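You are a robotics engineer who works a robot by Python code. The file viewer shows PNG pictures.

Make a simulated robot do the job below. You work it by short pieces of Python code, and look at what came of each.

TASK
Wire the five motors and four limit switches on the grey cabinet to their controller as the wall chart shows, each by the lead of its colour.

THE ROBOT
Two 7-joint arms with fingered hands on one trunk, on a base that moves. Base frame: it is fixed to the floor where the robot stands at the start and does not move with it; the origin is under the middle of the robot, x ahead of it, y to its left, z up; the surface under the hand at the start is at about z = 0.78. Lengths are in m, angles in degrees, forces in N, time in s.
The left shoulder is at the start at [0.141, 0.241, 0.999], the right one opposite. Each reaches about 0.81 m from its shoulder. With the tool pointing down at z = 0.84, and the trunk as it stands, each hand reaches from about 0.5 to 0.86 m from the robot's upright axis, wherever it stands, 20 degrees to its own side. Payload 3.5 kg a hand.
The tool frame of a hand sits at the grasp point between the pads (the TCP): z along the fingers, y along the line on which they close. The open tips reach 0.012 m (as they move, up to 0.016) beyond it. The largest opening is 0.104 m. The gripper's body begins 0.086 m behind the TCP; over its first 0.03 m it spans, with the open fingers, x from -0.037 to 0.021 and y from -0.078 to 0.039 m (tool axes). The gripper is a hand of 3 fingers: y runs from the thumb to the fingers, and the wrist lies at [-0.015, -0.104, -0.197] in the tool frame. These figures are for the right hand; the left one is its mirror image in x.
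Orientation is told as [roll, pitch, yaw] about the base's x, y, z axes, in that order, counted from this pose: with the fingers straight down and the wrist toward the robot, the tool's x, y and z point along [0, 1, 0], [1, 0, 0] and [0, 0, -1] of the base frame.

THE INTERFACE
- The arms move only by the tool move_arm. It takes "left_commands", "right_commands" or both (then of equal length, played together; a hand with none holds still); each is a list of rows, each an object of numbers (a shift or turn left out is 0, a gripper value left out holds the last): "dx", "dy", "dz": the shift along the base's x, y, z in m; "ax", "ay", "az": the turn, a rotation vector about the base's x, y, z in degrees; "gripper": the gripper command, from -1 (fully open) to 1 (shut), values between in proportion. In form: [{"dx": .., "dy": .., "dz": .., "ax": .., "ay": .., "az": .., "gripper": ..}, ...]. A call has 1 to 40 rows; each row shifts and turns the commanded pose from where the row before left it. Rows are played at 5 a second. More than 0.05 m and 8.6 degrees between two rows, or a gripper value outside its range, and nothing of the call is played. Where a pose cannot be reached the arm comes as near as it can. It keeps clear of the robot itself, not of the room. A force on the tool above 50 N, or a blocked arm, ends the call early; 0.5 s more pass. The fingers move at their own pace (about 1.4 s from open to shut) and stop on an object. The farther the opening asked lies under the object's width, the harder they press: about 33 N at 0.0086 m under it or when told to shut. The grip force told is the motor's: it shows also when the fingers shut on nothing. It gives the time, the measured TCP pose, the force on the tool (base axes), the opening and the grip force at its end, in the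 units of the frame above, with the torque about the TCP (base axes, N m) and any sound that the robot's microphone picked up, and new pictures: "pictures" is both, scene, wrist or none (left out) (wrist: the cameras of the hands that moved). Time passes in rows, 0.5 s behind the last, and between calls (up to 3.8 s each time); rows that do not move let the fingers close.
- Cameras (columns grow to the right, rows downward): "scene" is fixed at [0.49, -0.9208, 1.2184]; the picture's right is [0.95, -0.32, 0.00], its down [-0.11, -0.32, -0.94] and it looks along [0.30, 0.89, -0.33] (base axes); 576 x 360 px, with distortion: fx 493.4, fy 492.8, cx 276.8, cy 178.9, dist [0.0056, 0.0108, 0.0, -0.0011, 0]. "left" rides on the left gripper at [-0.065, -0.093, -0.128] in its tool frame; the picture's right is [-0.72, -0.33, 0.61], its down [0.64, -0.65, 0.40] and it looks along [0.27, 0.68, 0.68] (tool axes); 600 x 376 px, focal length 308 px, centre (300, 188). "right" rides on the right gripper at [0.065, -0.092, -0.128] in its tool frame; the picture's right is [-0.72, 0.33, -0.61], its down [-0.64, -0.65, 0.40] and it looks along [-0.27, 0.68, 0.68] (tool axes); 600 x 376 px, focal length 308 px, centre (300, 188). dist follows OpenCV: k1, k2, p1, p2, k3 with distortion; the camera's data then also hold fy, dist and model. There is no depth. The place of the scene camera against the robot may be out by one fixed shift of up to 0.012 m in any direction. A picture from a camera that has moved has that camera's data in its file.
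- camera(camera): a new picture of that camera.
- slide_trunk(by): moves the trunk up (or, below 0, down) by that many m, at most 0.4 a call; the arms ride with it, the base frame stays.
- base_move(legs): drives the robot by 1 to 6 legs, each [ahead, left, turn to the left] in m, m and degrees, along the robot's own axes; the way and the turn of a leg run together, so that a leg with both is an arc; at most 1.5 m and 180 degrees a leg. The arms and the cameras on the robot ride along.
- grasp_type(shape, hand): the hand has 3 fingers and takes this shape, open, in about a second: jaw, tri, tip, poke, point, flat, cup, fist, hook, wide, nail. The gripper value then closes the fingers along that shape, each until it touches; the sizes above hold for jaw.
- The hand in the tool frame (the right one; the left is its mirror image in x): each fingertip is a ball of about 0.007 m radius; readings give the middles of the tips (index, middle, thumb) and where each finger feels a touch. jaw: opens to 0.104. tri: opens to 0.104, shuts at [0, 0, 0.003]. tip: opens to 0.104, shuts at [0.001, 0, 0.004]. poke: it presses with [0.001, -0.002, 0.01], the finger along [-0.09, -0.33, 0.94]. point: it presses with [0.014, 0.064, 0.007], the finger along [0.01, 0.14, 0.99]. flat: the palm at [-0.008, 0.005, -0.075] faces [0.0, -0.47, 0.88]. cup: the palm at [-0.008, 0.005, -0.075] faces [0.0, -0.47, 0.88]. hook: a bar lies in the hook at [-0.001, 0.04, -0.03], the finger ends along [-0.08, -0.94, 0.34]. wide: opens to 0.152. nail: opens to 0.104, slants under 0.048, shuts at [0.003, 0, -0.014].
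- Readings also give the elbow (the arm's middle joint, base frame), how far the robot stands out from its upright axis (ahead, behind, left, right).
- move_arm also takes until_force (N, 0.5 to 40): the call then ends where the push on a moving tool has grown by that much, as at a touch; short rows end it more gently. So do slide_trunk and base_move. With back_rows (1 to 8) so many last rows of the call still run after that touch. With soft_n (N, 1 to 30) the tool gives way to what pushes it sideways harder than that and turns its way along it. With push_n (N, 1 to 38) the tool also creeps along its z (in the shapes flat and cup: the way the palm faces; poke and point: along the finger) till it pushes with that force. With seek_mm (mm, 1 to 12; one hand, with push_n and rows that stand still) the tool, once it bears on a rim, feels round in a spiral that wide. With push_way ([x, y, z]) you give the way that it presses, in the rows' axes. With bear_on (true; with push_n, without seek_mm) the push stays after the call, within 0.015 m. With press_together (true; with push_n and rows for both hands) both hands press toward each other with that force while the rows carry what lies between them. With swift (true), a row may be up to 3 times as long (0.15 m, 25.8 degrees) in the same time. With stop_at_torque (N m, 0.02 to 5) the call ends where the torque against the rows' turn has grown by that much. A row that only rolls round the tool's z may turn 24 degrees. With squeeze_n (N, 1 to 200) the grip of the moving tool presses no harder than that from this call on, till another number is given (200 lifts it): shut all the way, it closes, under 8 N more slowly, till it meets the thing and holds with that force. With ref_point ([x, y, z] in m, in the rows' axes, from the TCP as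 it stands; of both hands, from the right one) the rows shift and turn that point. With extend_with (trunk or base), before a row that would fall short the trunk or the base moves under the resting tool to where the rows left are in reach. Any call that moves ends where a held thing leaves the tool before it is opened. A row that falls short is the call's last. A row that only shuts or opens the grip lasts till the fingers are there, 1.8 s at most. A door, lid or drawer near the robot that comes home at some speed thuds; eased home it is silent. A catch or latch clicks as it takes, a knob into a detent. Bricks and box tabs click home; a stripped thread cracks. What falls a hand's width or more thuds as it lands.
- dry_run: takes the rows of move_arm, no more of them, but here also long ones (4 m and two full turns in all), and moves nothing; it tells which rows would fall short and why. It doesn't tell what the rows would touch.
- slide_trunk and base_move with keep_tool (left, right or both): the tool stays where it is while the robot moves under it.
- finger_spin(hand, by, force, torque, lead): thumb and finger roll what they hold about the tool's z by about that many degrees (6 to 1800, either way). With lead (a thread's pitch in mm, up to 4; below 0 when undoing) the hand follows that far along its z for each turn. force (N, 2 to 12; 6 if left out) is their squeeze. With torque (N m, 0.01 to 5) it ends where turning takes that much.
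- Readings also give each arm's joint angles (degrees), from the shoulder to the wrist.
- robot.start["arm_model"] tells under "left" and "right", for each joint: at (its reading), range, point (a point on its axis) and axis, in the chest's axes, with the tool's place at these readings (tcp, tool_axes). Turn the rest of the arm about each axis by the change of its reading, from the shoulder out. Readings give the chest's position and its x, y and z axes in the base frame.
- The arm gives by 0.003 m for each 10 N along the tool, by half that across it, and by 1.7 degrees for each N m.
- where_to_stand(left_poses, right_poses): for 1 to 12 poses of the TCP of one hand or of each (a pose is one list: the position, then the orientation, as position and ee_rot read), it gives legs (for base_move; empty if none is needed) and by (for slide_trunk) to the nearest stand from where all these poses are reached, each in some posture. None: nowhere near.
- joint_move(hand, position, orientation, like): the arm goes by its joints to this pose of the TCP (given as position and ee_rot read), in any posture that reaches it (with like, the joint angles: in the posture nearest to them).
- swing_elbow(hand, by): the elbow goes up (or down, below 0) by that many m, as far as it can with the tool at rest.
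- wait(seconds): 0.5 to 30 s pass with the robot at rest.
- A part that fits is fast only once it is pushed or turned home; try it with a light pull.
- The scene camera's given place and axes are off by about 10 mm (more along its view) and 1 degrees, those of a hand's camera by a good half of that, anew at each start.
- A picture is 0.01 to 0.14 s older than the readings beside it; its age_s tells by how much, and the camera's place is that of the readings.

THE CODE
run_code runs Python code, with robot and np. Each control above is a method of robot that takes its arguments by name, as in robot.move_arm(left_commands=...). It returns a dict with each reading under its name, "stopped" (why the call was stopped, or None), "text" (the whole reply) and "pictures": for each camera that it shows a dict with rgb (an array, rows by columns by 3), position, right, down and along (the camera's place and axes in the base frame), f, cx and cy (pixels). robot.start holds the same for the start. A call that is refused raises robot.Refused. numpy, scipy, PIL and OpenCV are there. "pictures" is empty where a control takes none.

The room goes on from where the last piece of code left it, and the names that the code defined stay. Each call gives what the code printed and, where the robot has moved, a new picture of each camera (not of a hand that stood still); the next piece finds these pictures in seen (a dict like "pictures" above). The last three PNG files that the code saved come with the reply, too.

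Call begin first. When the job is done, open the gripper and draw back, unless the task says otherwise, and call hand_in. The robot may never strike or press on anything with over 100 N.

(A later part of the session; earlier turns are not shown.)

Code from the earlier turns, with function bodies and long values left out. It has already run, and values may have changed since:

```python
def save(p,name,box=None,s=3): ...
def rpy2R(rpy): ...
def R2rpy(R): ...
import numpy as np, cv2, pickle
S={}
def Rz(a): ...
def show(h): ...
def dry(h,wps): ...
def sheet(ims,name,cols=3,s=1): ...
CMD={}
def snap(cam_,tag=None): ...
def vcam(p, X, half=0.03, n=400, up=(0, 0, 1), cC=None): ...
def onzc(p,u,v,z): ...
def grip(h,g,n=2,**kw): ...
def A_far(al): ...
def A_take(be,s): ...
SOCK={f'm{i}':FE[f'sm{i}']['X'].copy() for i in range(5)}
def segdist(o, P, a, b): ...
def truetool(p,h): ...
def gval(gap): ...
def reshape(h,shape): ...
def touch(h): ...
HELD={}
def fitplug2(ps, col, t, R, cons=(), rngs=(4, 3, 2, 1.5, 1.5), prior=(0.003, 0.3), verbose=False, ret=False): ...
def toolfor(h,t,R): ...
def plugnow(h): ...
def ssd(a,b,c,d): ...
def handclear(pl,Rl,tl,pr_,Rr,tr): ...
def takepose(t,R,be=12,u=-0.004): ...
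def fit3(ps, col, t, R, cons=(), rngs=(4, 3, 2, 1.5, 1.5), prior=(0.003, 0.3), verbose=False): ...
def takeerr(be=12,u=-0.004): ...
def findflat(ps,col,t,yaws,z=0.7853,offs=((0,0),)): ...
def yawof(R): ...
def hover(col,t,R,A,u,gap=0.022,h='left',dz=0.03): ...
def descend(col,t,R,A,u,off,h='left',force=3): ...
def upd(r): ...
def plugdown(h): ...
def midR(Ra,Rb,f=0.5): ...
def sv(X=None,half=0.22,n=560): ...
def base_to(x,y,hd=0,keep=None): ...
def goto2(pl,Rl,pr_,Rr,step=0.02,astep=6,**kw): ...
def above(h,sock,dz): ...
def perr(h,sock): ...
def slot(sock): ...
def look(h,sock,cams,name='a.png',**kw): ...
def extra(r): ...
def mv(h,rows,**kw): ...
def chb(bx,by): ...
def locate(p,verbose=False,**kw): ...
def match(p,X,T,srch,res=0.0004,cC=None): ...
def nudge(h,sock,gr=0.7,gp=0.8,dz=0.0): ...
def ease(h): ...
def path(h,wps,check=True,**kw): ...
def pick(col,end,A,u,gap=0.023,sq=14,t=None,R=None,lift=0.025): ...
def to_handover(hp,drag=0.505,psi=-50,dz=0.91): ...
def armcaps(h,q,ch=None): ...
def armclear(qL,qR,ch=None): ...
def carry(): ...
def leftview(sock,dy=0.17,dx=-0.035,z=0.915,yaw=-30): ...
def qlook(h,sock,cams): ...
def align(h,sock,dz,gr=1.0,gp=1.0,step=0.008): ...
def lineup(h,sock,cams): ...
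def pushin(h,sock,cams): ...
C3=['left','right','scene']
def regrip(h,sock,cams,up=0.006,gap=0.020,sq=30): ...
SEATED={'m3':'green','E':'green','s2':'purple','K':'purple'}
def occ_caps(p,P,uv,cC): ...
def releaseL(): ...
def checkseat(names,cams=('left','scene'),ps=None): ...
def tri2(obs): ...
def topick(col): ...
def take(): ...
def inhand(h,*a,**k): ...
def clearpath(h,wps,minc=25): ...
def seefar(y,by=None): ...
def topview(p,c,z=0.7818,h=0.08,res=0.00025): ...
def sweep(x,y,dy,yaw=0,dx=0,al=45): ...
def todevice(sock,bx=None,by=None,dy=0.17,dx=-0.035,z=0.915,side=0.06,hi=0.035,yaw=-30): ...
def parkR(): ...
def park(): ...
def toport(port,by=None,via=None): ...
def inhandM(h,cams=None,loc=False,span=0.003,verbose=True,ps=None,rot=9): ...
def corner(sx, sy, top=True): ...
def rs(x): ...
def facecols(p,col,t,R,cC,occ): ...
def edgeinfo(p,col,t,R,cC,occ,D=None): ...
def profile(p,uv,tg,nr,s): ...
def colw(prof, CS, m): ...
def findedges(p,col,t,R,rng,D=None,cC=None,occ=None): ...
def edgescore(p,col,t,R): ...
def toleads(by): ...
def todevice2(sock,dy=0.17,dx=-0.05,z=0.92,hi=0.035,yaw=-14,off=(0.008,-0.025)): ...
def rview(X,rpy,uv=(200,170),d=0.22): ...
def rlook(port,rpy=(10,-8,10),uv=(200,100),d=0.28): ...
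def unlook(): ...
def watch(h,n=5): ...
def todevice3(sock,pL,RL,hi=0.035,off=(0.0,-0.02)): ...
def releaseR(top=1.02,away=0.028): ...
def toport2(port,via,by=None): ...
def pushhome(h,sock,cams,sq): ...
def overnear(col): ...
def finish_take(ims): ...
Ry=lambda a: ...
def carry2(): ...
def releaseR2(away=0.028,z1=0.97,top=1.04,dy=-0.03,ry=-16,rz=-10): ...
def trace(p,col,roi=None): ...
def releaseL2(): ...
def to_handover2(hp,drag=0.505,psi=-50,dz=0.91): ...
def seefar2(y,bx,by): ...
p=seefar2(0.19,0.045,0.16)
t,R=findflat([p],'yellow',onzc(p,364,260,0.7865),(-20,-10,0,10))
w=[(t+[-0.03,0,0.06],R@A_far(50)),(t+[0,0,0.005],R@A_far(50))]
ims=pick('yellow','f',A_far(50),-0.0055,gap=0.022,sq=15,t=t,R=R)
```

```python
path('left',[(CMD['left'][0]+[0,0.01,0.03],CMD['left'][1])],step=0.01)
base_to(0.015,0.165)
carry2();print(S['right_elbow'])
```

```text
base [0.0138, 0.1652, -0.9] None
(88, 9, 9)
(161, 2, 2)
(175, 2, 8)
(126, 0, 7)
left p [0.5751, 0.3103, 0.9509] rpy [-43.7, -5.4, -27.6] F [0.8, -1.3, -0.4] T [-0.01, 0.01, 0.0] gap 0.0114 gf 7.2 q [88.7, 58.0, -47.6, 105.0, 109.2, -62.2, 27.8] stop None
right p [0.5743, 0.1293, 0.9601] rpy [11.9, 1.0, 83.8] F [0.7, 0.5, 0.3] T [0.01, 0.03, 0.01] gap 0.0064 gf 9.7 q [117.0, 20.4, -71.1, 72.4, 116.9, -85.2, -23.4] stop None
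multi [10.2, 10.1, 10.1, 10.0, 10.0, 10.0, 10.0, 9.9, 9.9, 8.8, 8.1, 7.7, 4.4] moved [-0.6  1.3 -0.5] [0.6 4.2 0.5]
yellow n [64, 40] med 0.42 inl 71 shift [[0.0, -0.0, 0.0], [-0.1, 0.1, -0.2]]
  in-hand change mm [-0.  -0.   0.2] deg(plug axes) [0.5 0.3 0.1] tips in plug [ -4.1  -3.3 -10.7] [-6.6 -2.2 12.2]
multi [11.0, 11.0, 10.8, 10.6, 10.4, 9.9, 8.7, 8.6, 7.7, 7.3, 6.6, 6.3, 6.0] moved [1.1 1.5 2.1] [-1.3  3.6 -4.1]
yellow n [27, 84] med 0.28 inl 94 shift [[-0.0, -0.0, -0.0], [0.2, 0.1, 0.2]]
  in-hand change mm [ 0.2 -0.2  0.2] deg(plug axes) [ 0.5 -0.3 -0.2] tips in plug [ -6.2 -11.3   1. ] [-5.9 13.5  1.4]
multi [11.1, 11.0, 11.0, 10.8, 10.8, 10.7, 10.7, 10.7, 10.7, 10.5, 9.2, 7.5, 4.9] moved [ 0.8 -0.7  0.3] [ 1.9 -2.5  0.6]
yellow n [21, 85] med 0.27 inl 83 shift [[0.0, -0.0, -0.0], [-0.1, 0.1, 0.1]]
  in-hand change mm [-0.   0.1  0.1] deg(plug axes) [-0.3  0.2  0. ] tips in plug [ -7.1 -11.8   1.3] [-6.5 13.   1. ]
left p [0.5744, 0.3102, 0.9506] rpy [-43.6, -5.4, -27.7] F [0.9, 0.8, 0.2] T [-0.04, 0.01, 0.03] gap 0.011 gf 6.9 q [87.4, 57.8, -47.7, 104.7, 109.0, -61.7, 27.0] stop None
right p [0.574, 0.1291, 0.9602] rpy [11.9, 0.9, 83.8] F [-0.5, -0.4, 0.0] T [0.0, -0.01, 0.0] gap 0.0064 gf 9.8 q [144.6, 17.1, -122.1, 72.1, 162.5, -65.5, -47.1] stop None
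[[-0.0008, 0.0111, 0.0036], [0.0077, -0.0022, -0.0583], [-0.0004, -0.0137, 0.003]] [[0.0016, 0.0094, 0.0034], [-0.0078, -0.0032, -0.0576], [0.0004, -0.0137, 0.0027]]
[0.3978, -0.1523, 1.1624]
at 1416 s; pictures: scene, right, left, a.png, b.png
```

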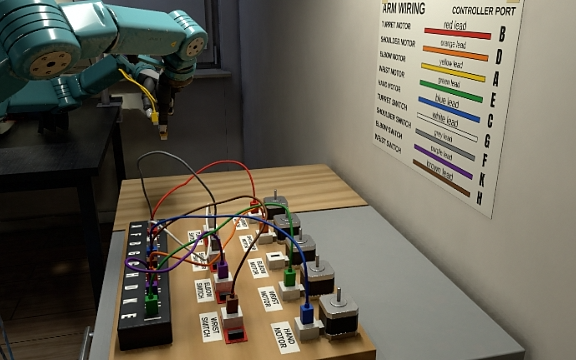

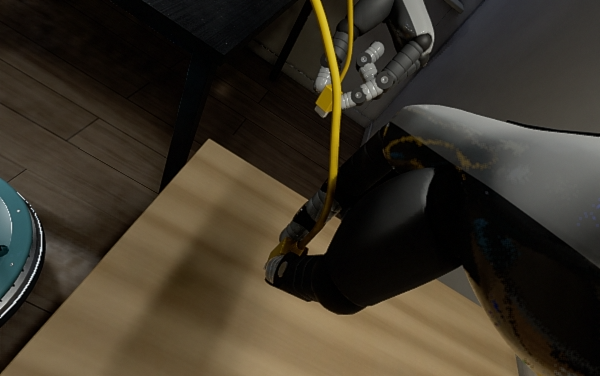

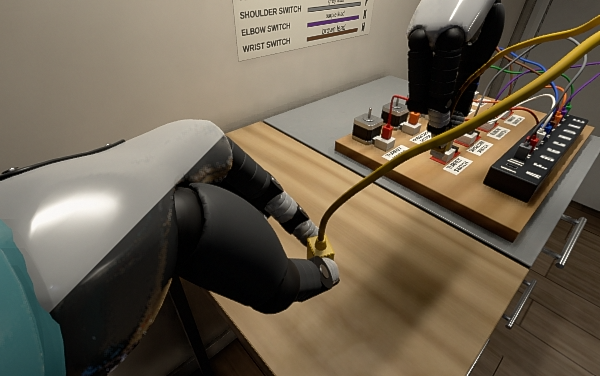

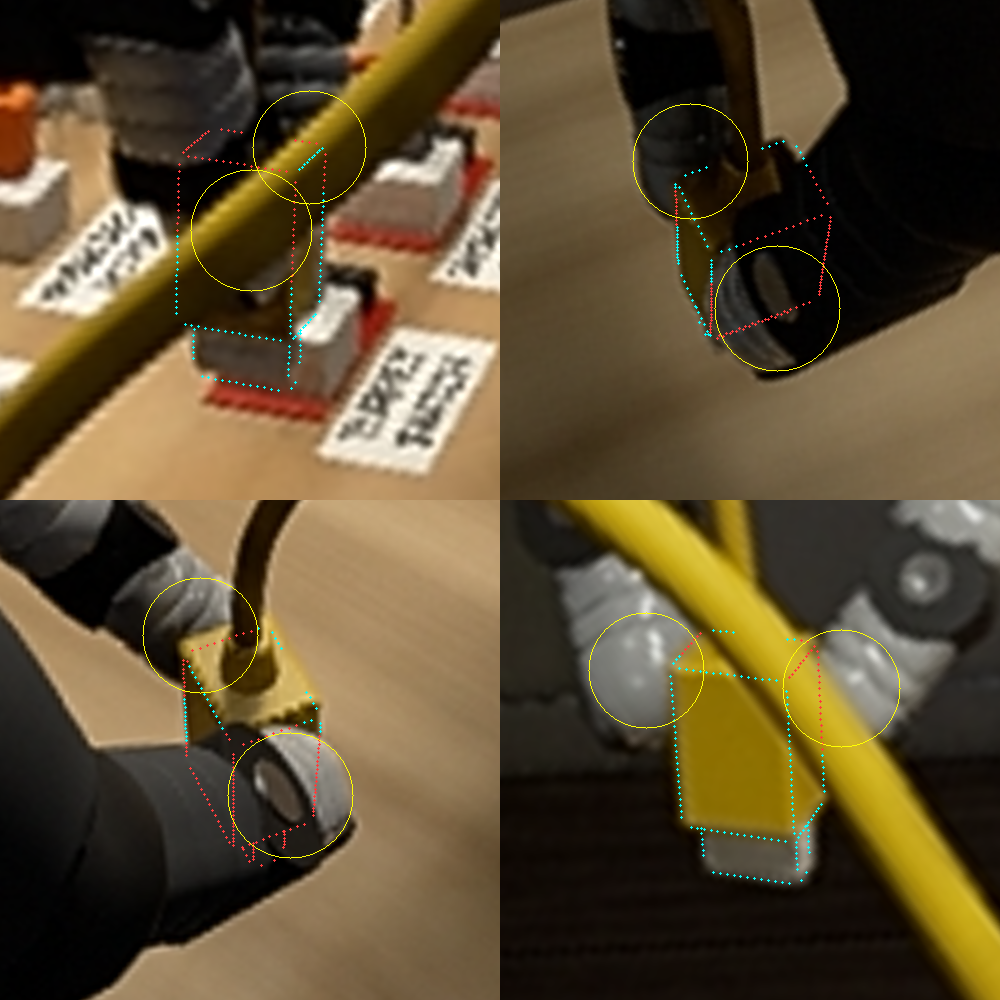

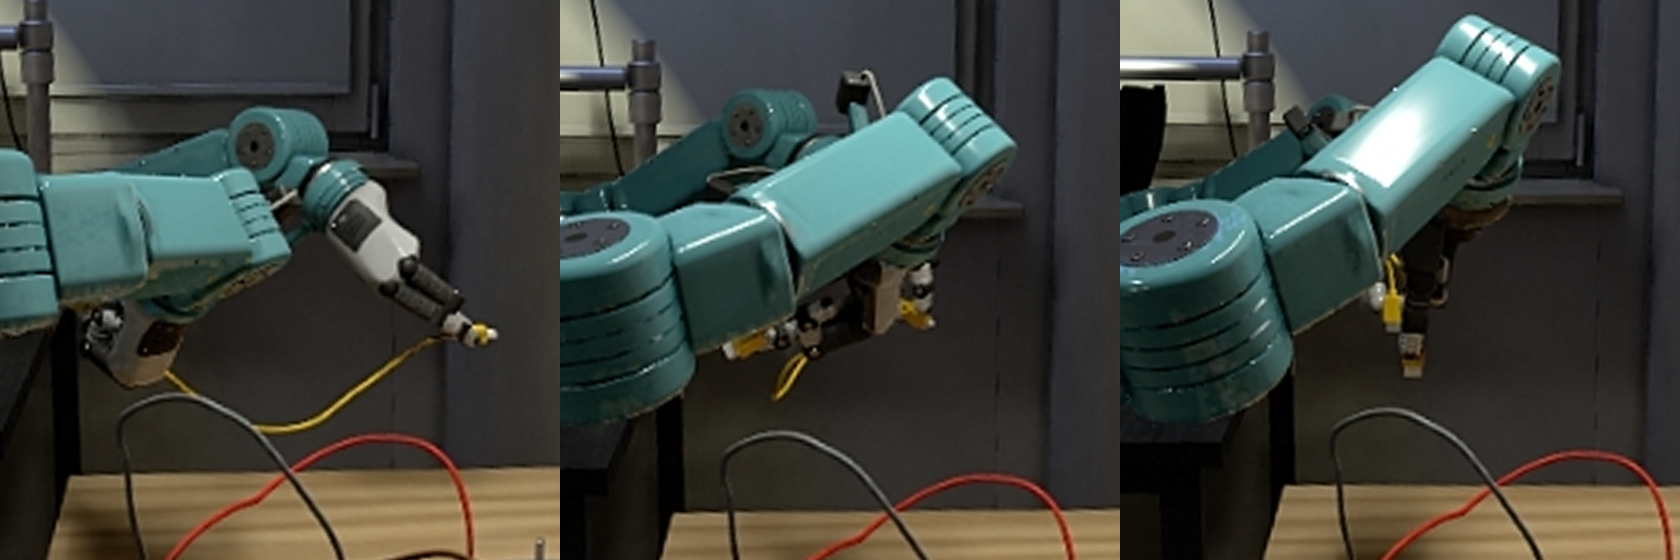

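```python
HELD['right']['R']=midR(HELD['right']['R'],A_take(12,-1).T) if False else HELD['right']['R']
RR=above('right','m2',0.035)[1];pL,RL=leftview('m2',0.17,-0.045,0.975,-14);print(R2rpy(RR),R2rpy(RL))
goto2(np.array([0.585,0.30,0.985]),RL,np.array([0.62,0.10,0.99]),RR)
base_to(0.09,0.13);base_to(0.095,-0.06);print(S['right_elbow'],CMD['left'][0],CMD['right'][0])
goto2(pL+[0,0.03,0.01],RL,np.array([0.715,-0.205,0.985]),RR,step=0.012);upd(robot.wait(seconds=1.0));show('left');show('right');print(S['right_elbow'])
pl=snap('left');locate(pl);pr=snap('right');locate(pr);psn=snap('scene')
X=SOCK['m2']+[0,0,0.04]
sheet([vcam(q,X,0.11,600)[0] for q in(pl,pr,psn)],'a.png',cols=3)
sheet(inhandM('right',C3,loc=True),'b.png',cols=3)
```

```text
[11.9806  5.302  85.0267] [-42.5349  -1.7177 -16.0671]
base [0.0874, 0.1298, -1.0] None
base [0.0928, -0.0627, -0.9] None
[0.5034, -0.338, 1.1267] [0.6685 0.0755 0.9831] [ 0.7017 -0.1262  0.9898]
left p [0.6601, -0.0462, 0.9838] rpy [-42.2, -1.9, -16.1] F [0.0, -0.8, 0.5] T [-0.05, -0.05, -0.02] gap 0.0117 gf 6.6 q [103.3, 39.6, -57.8, 110.7, 81.5, -64.3, 69.7] stop None
right p [0.7147, -0.2056, 0.9847] rpy [12.0, 5.4, 85.2] F [0.0, -0.2, -0.5] T [-0.01, 0.01, 0.0] gap 0.0064 gf 10.4 q [133.1, 18.3, -101.0, 42.5, 140.6, -95.8, -51.5] stop None
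[0.5064, -0.379, 1.1077]
multi [9.6, 9.5, 9.5, 9.5, 9.5, 9.5, 9.5, 9.4, 9.4, 9.0, 7.8, 7.6, 7.1] moved [0.1 0.1 0.8] [-1.1 -7.4  0.1]
yellow n [61, 43, 75] med 0.19 inl 161 shift [[-0.0, -0.0, -0.0], [0.0, 0.0, 0.0], [0.1, -0.0, 0.0]]
  in-hand change mm [-0.1 -0.  -0. ] deg(plug axes) [-1.4  0.   0.1] tips in plug [-4.4 -2.1 -8.7] [-5.8 -2.6 12.9]
at 1426 s; pictures: scene, right, left, a.png, b.png
```

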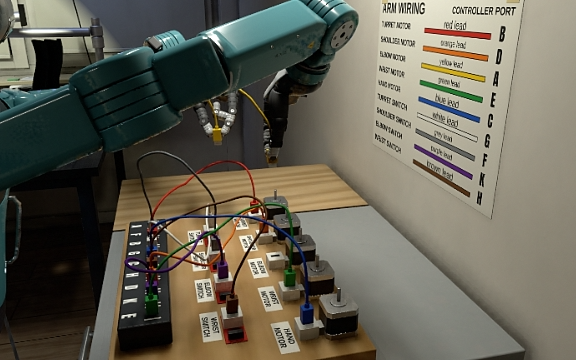

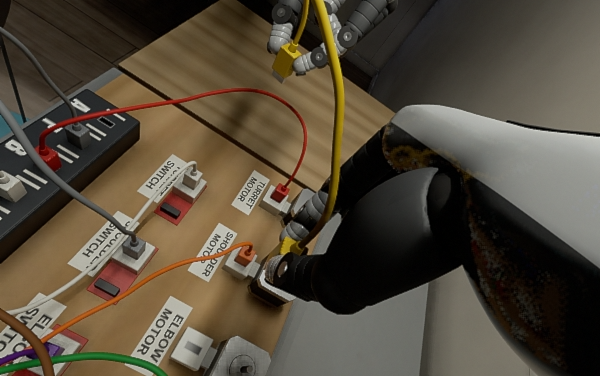

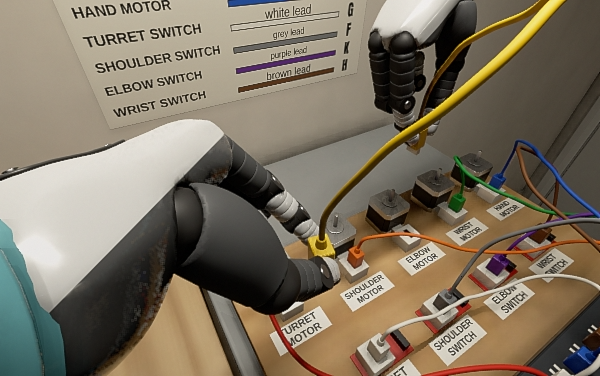

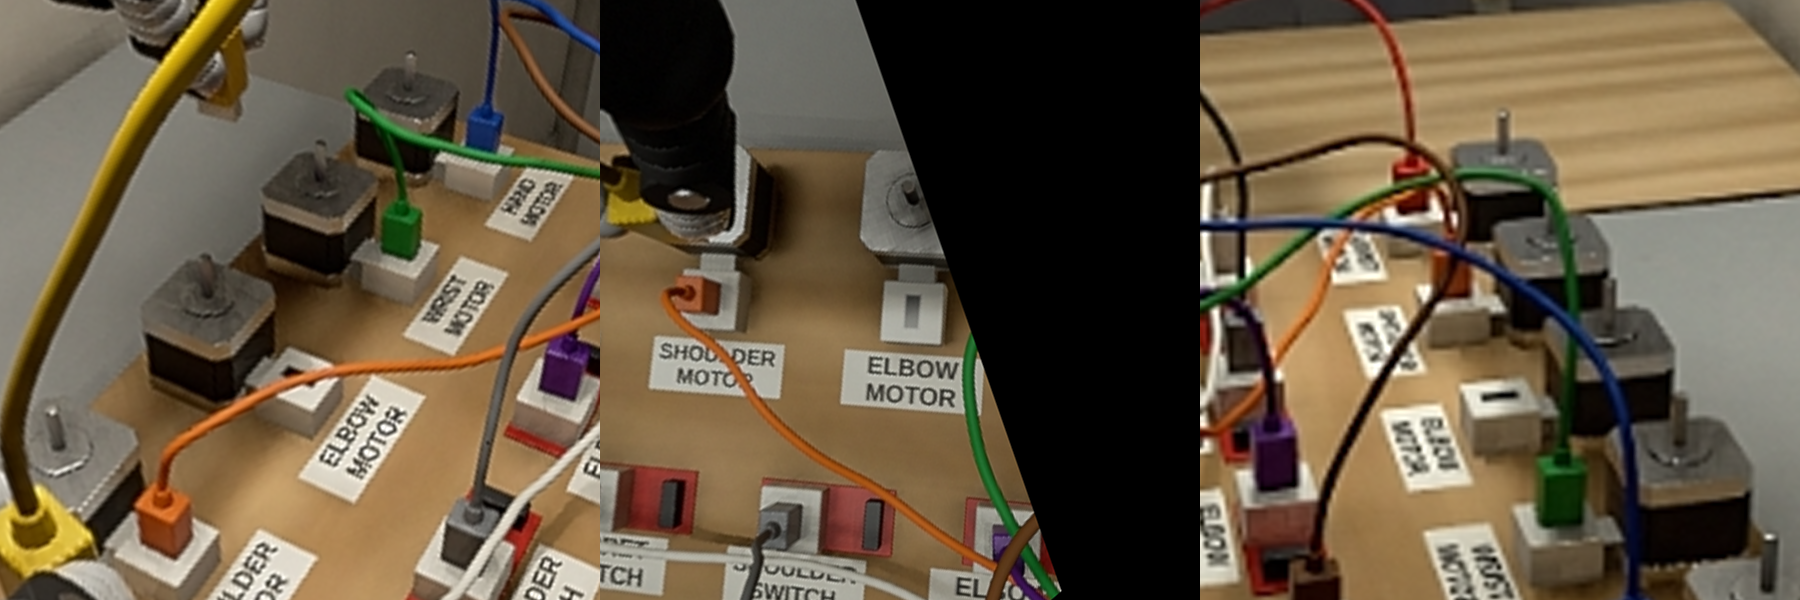

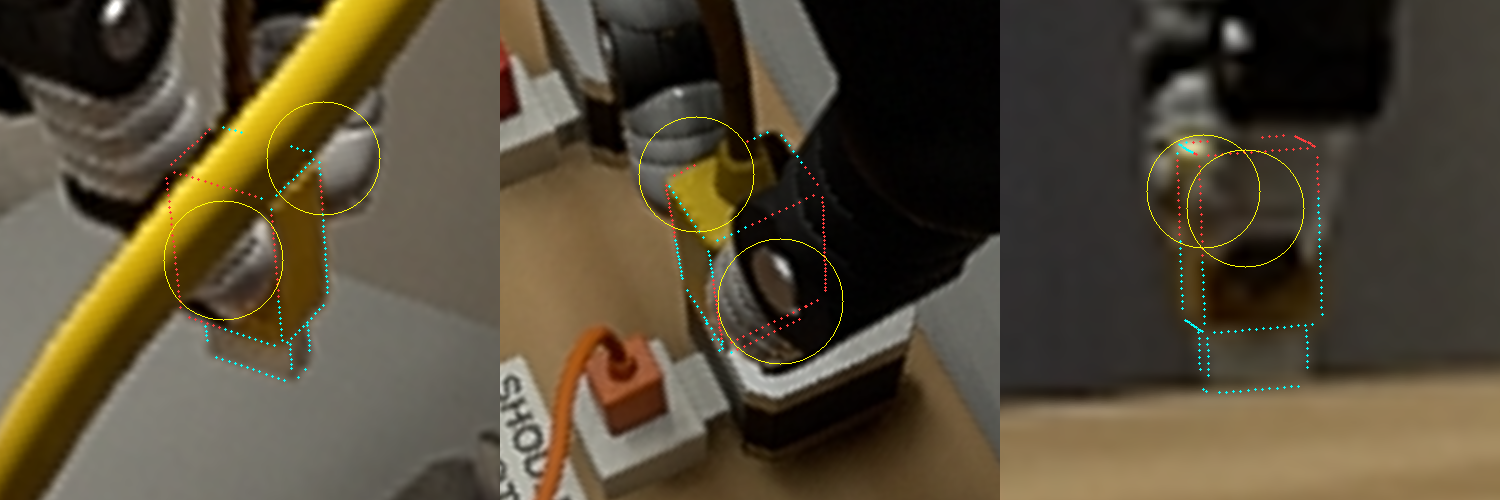

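```python
pR,RR=above('right','m2',0.032);pL=np.array([0.655,-0.085,0.975]);print(R2rpy(RR))
print(dry('right',[(pR+[0,0.03,0.01],RR),(pR,RR),(pR-[0,0,0.042],RR)])[:40])
r=goto2(pL+[0,0.025,0],RL,pR+[0.0,0.03,0.01],RR,step=0.008,until_force=4);show('right');i=[sv(np.array([0.64,-0.28,0.92]),0.17,700)]
if not r['stopped']:
    r=goto2(pL,RL,pR,RR,step=0.006,until_force=4);upd(robot.wait(seconds=0.5));show('right');show('left');print(S['right_elbow'])
i.append(sv(np.array([0.64,-0.28,0.92]),0.17,700));sheet(i,'b.png',cols=2)
inhandM('right',C3,loc=True);ims=look('right','m2',C3);sheet(ims,'a.png',cols=3);print(S['right_fingertips'])
```

```text
[12.3708 -2.0196 82.5502]
every row is in reach
right fingertips a
right p [0.7061, -0.2142, 0.892] rpy [12.4, -2.1, 82.4] F [0.1, 0.2, 0.3] T [0.02, -0.03, 0.03] gap 0.0064 gf 9.8 q [122.9, 32.3, -99.1, 63.5, 138.9, -78.3, -51.8] stop None
right p [0.7059, -0.2457, 0.8818] rpy [12.5, -1.9, 82.6] F [0.6, -1.0, -1.1] T [-0.01, 0.02, -0.03] gap 0.0064 gf 10.0 q [121.4, 35.5, -98.2, 63.0, 138.0, -80.5, -54.7] stop None
left p [0.6549, -0.0838, 0.9758] rpy [-42.2, -1.9, -16.1] F [-0.4, 0.8, -0.4] T [0.02, -0.01, 0.03] gap 0.0115 gf 7.3 q [103.0, 34.0, -60.1, 110.9, 75.5, -64.1, 75.3] stop None
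[0.4874, -0.4616, 1.0461]
multi [8.7, 8.6, 8.2, 8.2, 8.2, 8.1, 8.1, 8.1, 8.0, 8.0, 8.0, 7.6, 7.6] moved [ 0.1  0.1 -0.4] [-2.3 -6.1  1.7]
yellow n [47, 29, 53] med 0.2 inl 105 shift [[0.0, -0.0, 0.0], [-0.0, 0.0, -0.0], [0.0, -0.0, -0.0]]
  in-hand change mm [-0.1 -0.1  0.2] deg(plug axes) [-0.2  1.3 -0.1] tips in plug [-5.  -1.6 -8.4] [-4.6 -3.1 13.3]
locate left 22 med err 0.057 [-0.9 -0.6 -0.1] [-0.1   0.05  0.05]
locate right 10 med err 0.038 [-1.3 -0.3 -0.1] [-0.06  0.04 -0.02]
yellow n [54, 33, 58] med 0.21 inl 123 shift [[0.0, -0.0, 0.0], [-0.0, 0.0, -0.0], [-0.0, -0.0, -0.1]]
  in-hand change mm [-0.1 -0.1  0.4] deg(plug axes) [ 1.5  4.6 -0.1] tips in plug [-4.7 -1.9 -8.8] [-6.  -2.8 12.8]
  tongue tip vs m2 (ex,ey,z) mm [ 1.  -1.  33.9] tilt deg [-0.2 -1.5  1.1]
[[0.0006, 0.0079, 0.0049], [-0.0076, -0.0025, -0.0577], [0.0004, -0.0137, 0.0027]]
at 1433 s; pictures: scene, right, left, b.png, a.png
```

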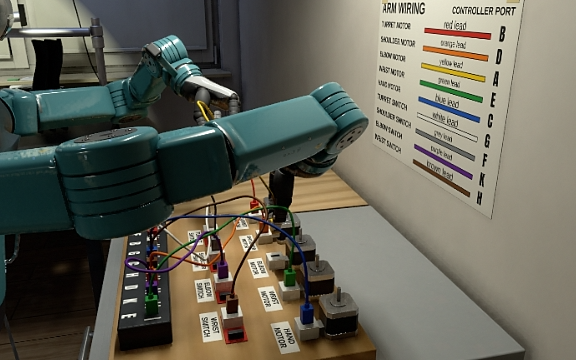

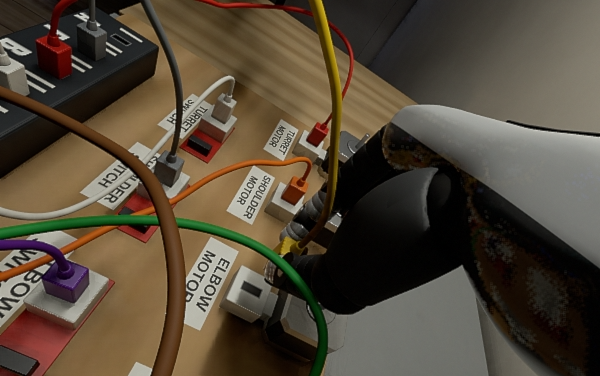

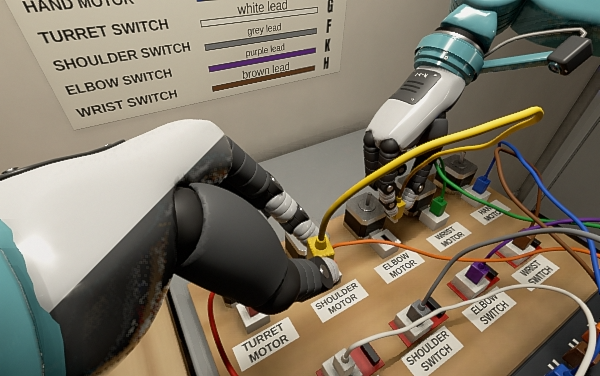

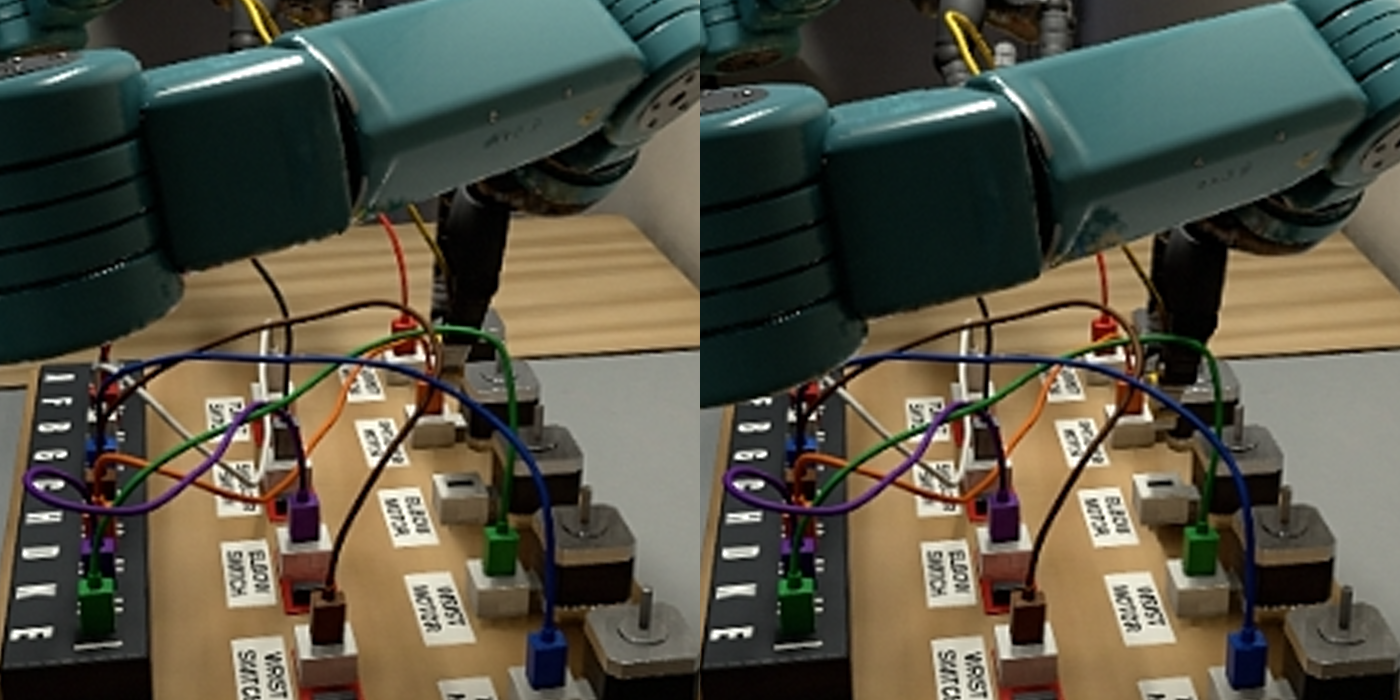

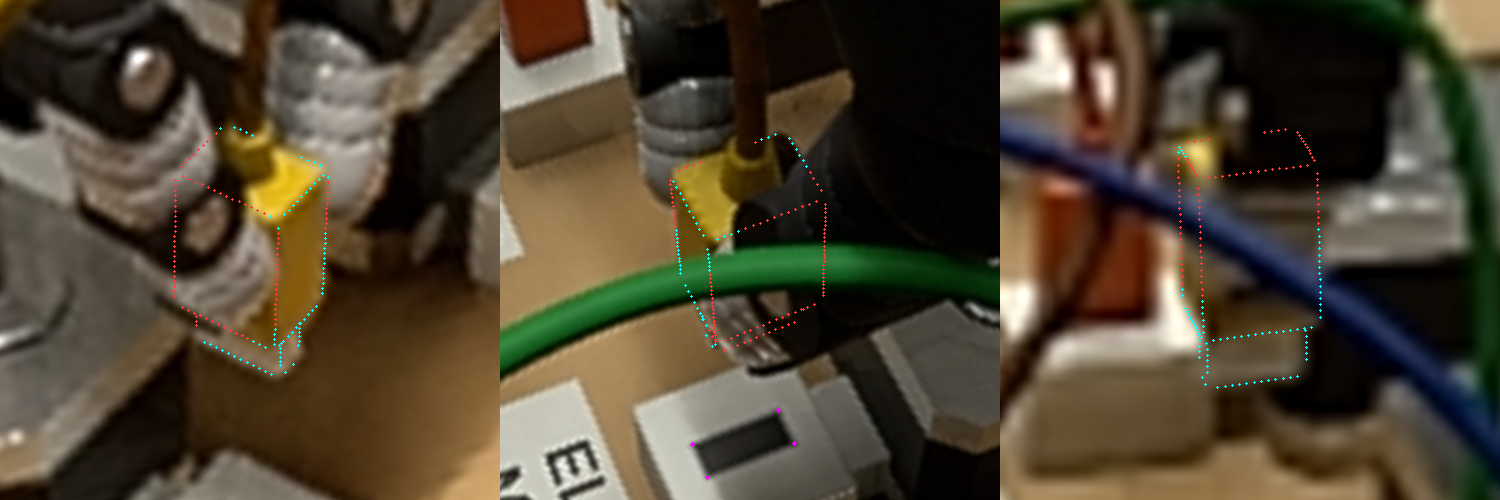

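```python
ims=lineup('right','m2',C3);show('right');sheet(ims,'a.png',cols=3);sheet([sv(np.array([0.64,-0.28,0.92]),0.17,700)],'b.png',cols=1);print(S['right_fingertips'])
```

```text
loc ['left', 'right'] shift 0.0001  tongue tip vs m2 (ex,ey,z) mm [0.8 0.2 7.5] tilt deg [ 1.6 -0.1 -1.1]
   loc ['left', 'right'] shift 0.0  tongue tip vs m2 (ex,ey,z) mm [-1.  -0.7  2.6] tilt deg [ 1.1  0.7 -1.8]
   loc ['left', 'right'] shift 0.0001  tongue tip vs m2 (ex,ey,z) mm [-0.3  0.2  2.4] tilt deg [-0.8  0.6 -1.2]
right p [0.7068, -0.2435, 0.8511] rpy [13.7, -1.7, 82.4] F [0.4, -0.6, 0.1] T [-0.01, 0.01, -0.01] gap 0.0064 gf 9.7 q [118.8, 35.0, -100.4, 62.8, 138.6, -78.2, -56.5] stop None
[[0.0006, 0.0079, 0.0049], [-0.0076, -0.0025, -0.0577], [0.0004, -0.0137, 0.0027]]
at 1437 s; pictures: scene, right, a.png, b.png
```

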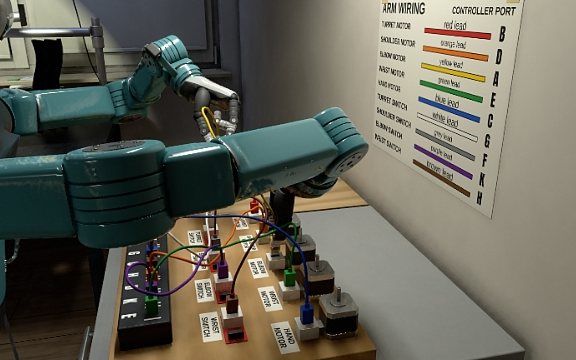

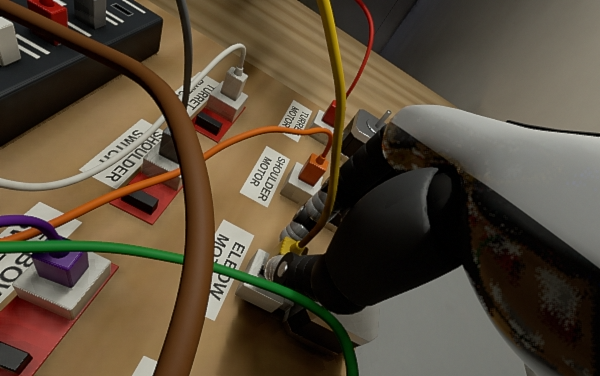

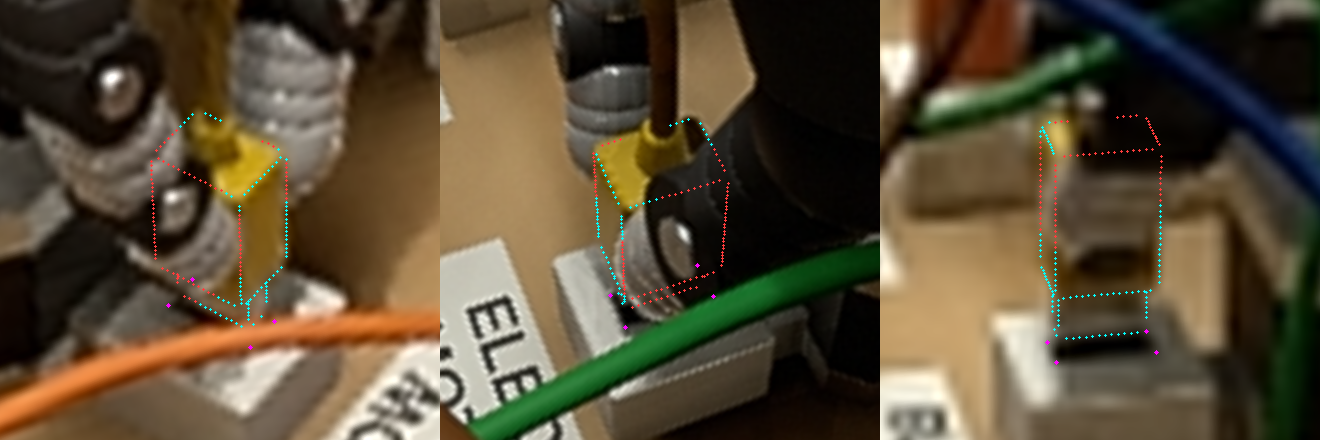

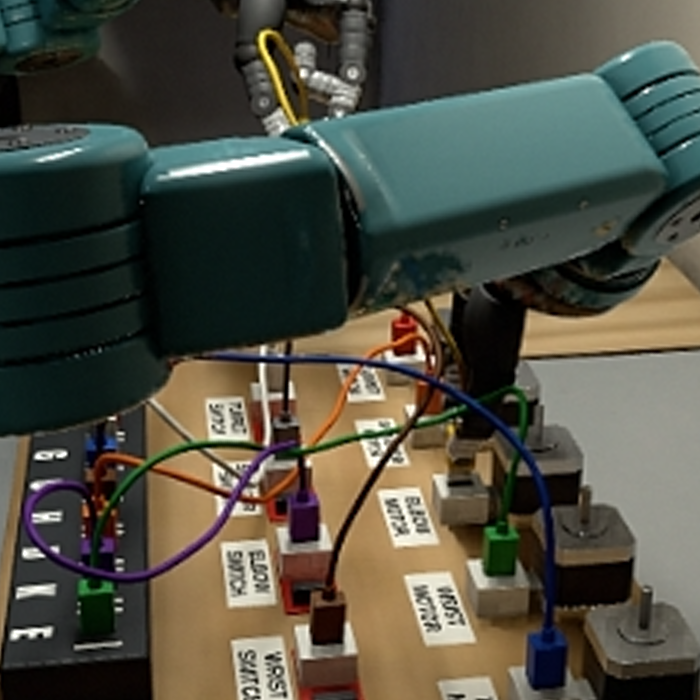

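```python
r=mv('right',[dict(dz=-0.001)]*8,until_force=5);show('right');print(S['right_fingertips'])
i1,e,a=qlook('right','m2',C3);i2=[];ok=False
if e[2]<-1 and np.abs(a).max()<4:
    i2,ok=pushhome('right','m2',C3,14)
sheet(i1+i2,'a.png',cols=3);print(S['right_fingertips'])
```

```text
right p [0.7078, -0.2437, 0.8464] rpy [13.7, -1.6, 82.4] F [-0.4, -1.3, 1.1] T [-0.06, 0.01, -0.01] gap 0.0064 gf 9.9 q [118.2, 34.8, -100.1, 62.6, 138.2, -78.0, -56.7] stop stopped in row 8 (right hand): the force on the tool changed by as much as was asked; the commanded pose now lies on the row's line, as far along as the tool got
[[0.0006, 0.0079, 0.0049], [-0.0076, -0.0025, -0.0577], [0.0004, -0.0137, 0.0027]]
   loc ['left', 'right'] shift 0.0  tongue tip vs m2 (ex,ey,z) mm [ 0.5  0.5 -2.2] tilt deg [-0.8  0.1  0.5]
right p [0.7062, -0.2451, 0.8455] rpy [13.7, -1.7, 82.3] F [-0.3, -2.0, 4.6] T [-0.05, 0.0, -0.01] gap 0.0063 gf 14.4 q [118.1, 35.0, -100.0, 62.9, 138.0, -77.7, -56.5] stop None
   loc ['left', 'right'] shift 0.0001  tongue tip vs m2 (ex,ey,z) mm [ 0.6  1.8 -2.7] tilt deg [ 2.9 -1.2 -2.3]
  extra {'heard': 'snap'}
right p [0.7079, -0.2432, 0.839] rpy [13.8, 0.0, 83.5] F [-2.0, -2.5, 10.9] T [-0.03, 0.05, 0.03] gap 0.0063 gf 14.6 q [117.5, 33.4, -100.1, 61.2, 136.9, -79.0, -57.1] stop None
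   loc ['left', 'right'] shift 0.0001  tongue tip vs m2 (ex,ey,z) mm [ 0.3  0.5 -8. ] tilt deg [-2.7 -1.  -0.3]
SNAP
[[0.0006, 0.0079, 0.0049], [-0.0076, -0.0025, -0.0577], [0.0007, -0.0125, 0.0024]]
at 1443 s; pictures: scene, right, a.png
```

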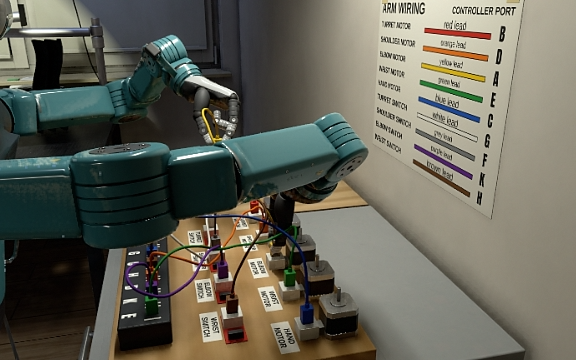

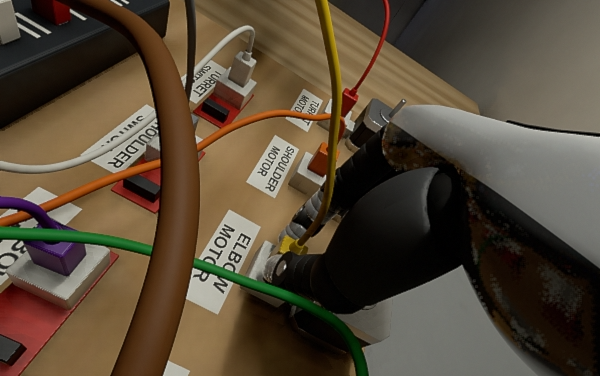

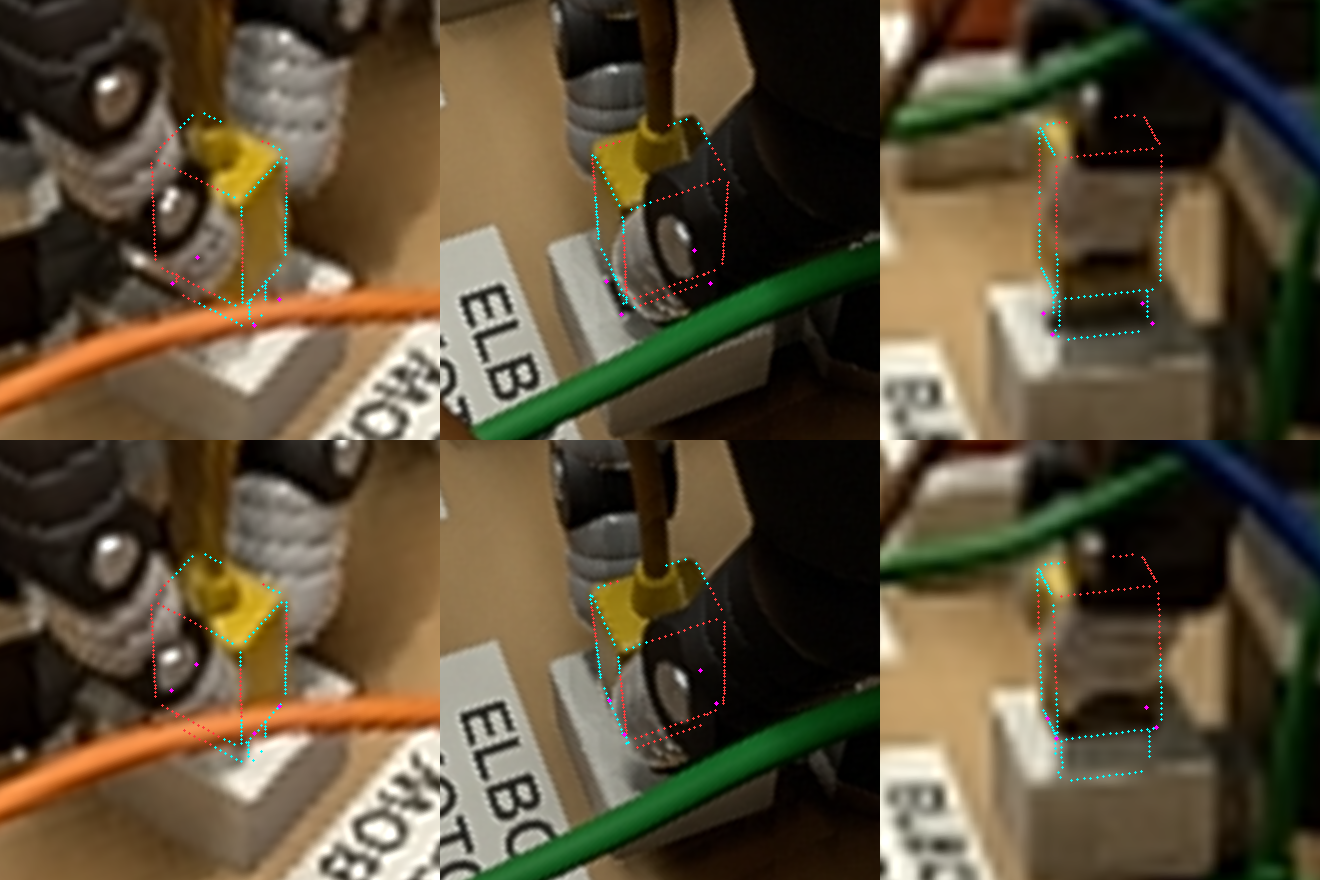

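```python
SEATED['m2']='yellow';releaseR2(away=0.025,dy=-0.015)
sheet(inhandM('left',C3,loc=True),'a.png',cols=3)
sheet(checkseat(['m2','m3','m1'],cams=('left','right','scene')),'c.png',cols=5)
```

```text
right p [0.7074, -0.2436, 0.8397] rpy [13.9, 0.1, 83.6] F [0.0, -0.8, 1.9] T [0.0, -0.01, 0.0] gap 0.0057 gf 13.9 q [117.6, 33.5, -100.0, 61.5, 136.8, -79.2, -56.9] stop None
right p [0.7329, -0.246, 0.8983] rpy [11.2, 0.1, 83.8] F [-0.3, 0.3, 0.0] T [-0.04, -0.02, 0.01] gap 0.0224 gf 0.2 q [122.8, 27.8, -99.3, 49.2, 138.3, -86.8, -59.5] stop None
right p [0.7326, -0.2627, 1.0387] rpy [-1.6, -1.4, 74.1] F [0.1, 0.5, -0.3] T [0.03, 0.02, -0.02] gap 0.0224 gf 0.0 q [140.7, 33.1, -99.5, 56.9, 135.6, -83.1, -47.4] stop None
multi [11.2, 11.1, 11.1, 10.2, 10.2, 10.2, 10.2, 10.2, 10.2, 10.2, 8.3, 7.8, 6.4] moved [-0.1  1.  -0. ] [-1.5 -1.4  1.1]
yellow n [22, 82, 92] med 0.26 inl 157 shift [[0.0, 0.0, 0.0], [-0.1, 0.0, 0.0], [0.2, -0.0, -1.4]]
  in-hand change mm [ 0.3 -0.1  0.1] deg(plug axes) [ 1.  -0.5 -0.3] tips in plug [ -6.7 -11.1   0.8] [-7.7 13.6  1.9]
m2 yellow offset mm [ 0.1  0.7 -0.4] tilt [-3.1 -0.1 -0.6] inl 246
m3 green offset mm [ 0.7  0.2 -0.4] tilt [0.3 1.3 0.3] inl 175
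m1 orange offset mm [-0.8 -1.4  2.2] tilt [ 2.3 -1.3 -0.5] inl 156
at 1457 s; pictures: scene, right, b.png, a.png, c.png
```

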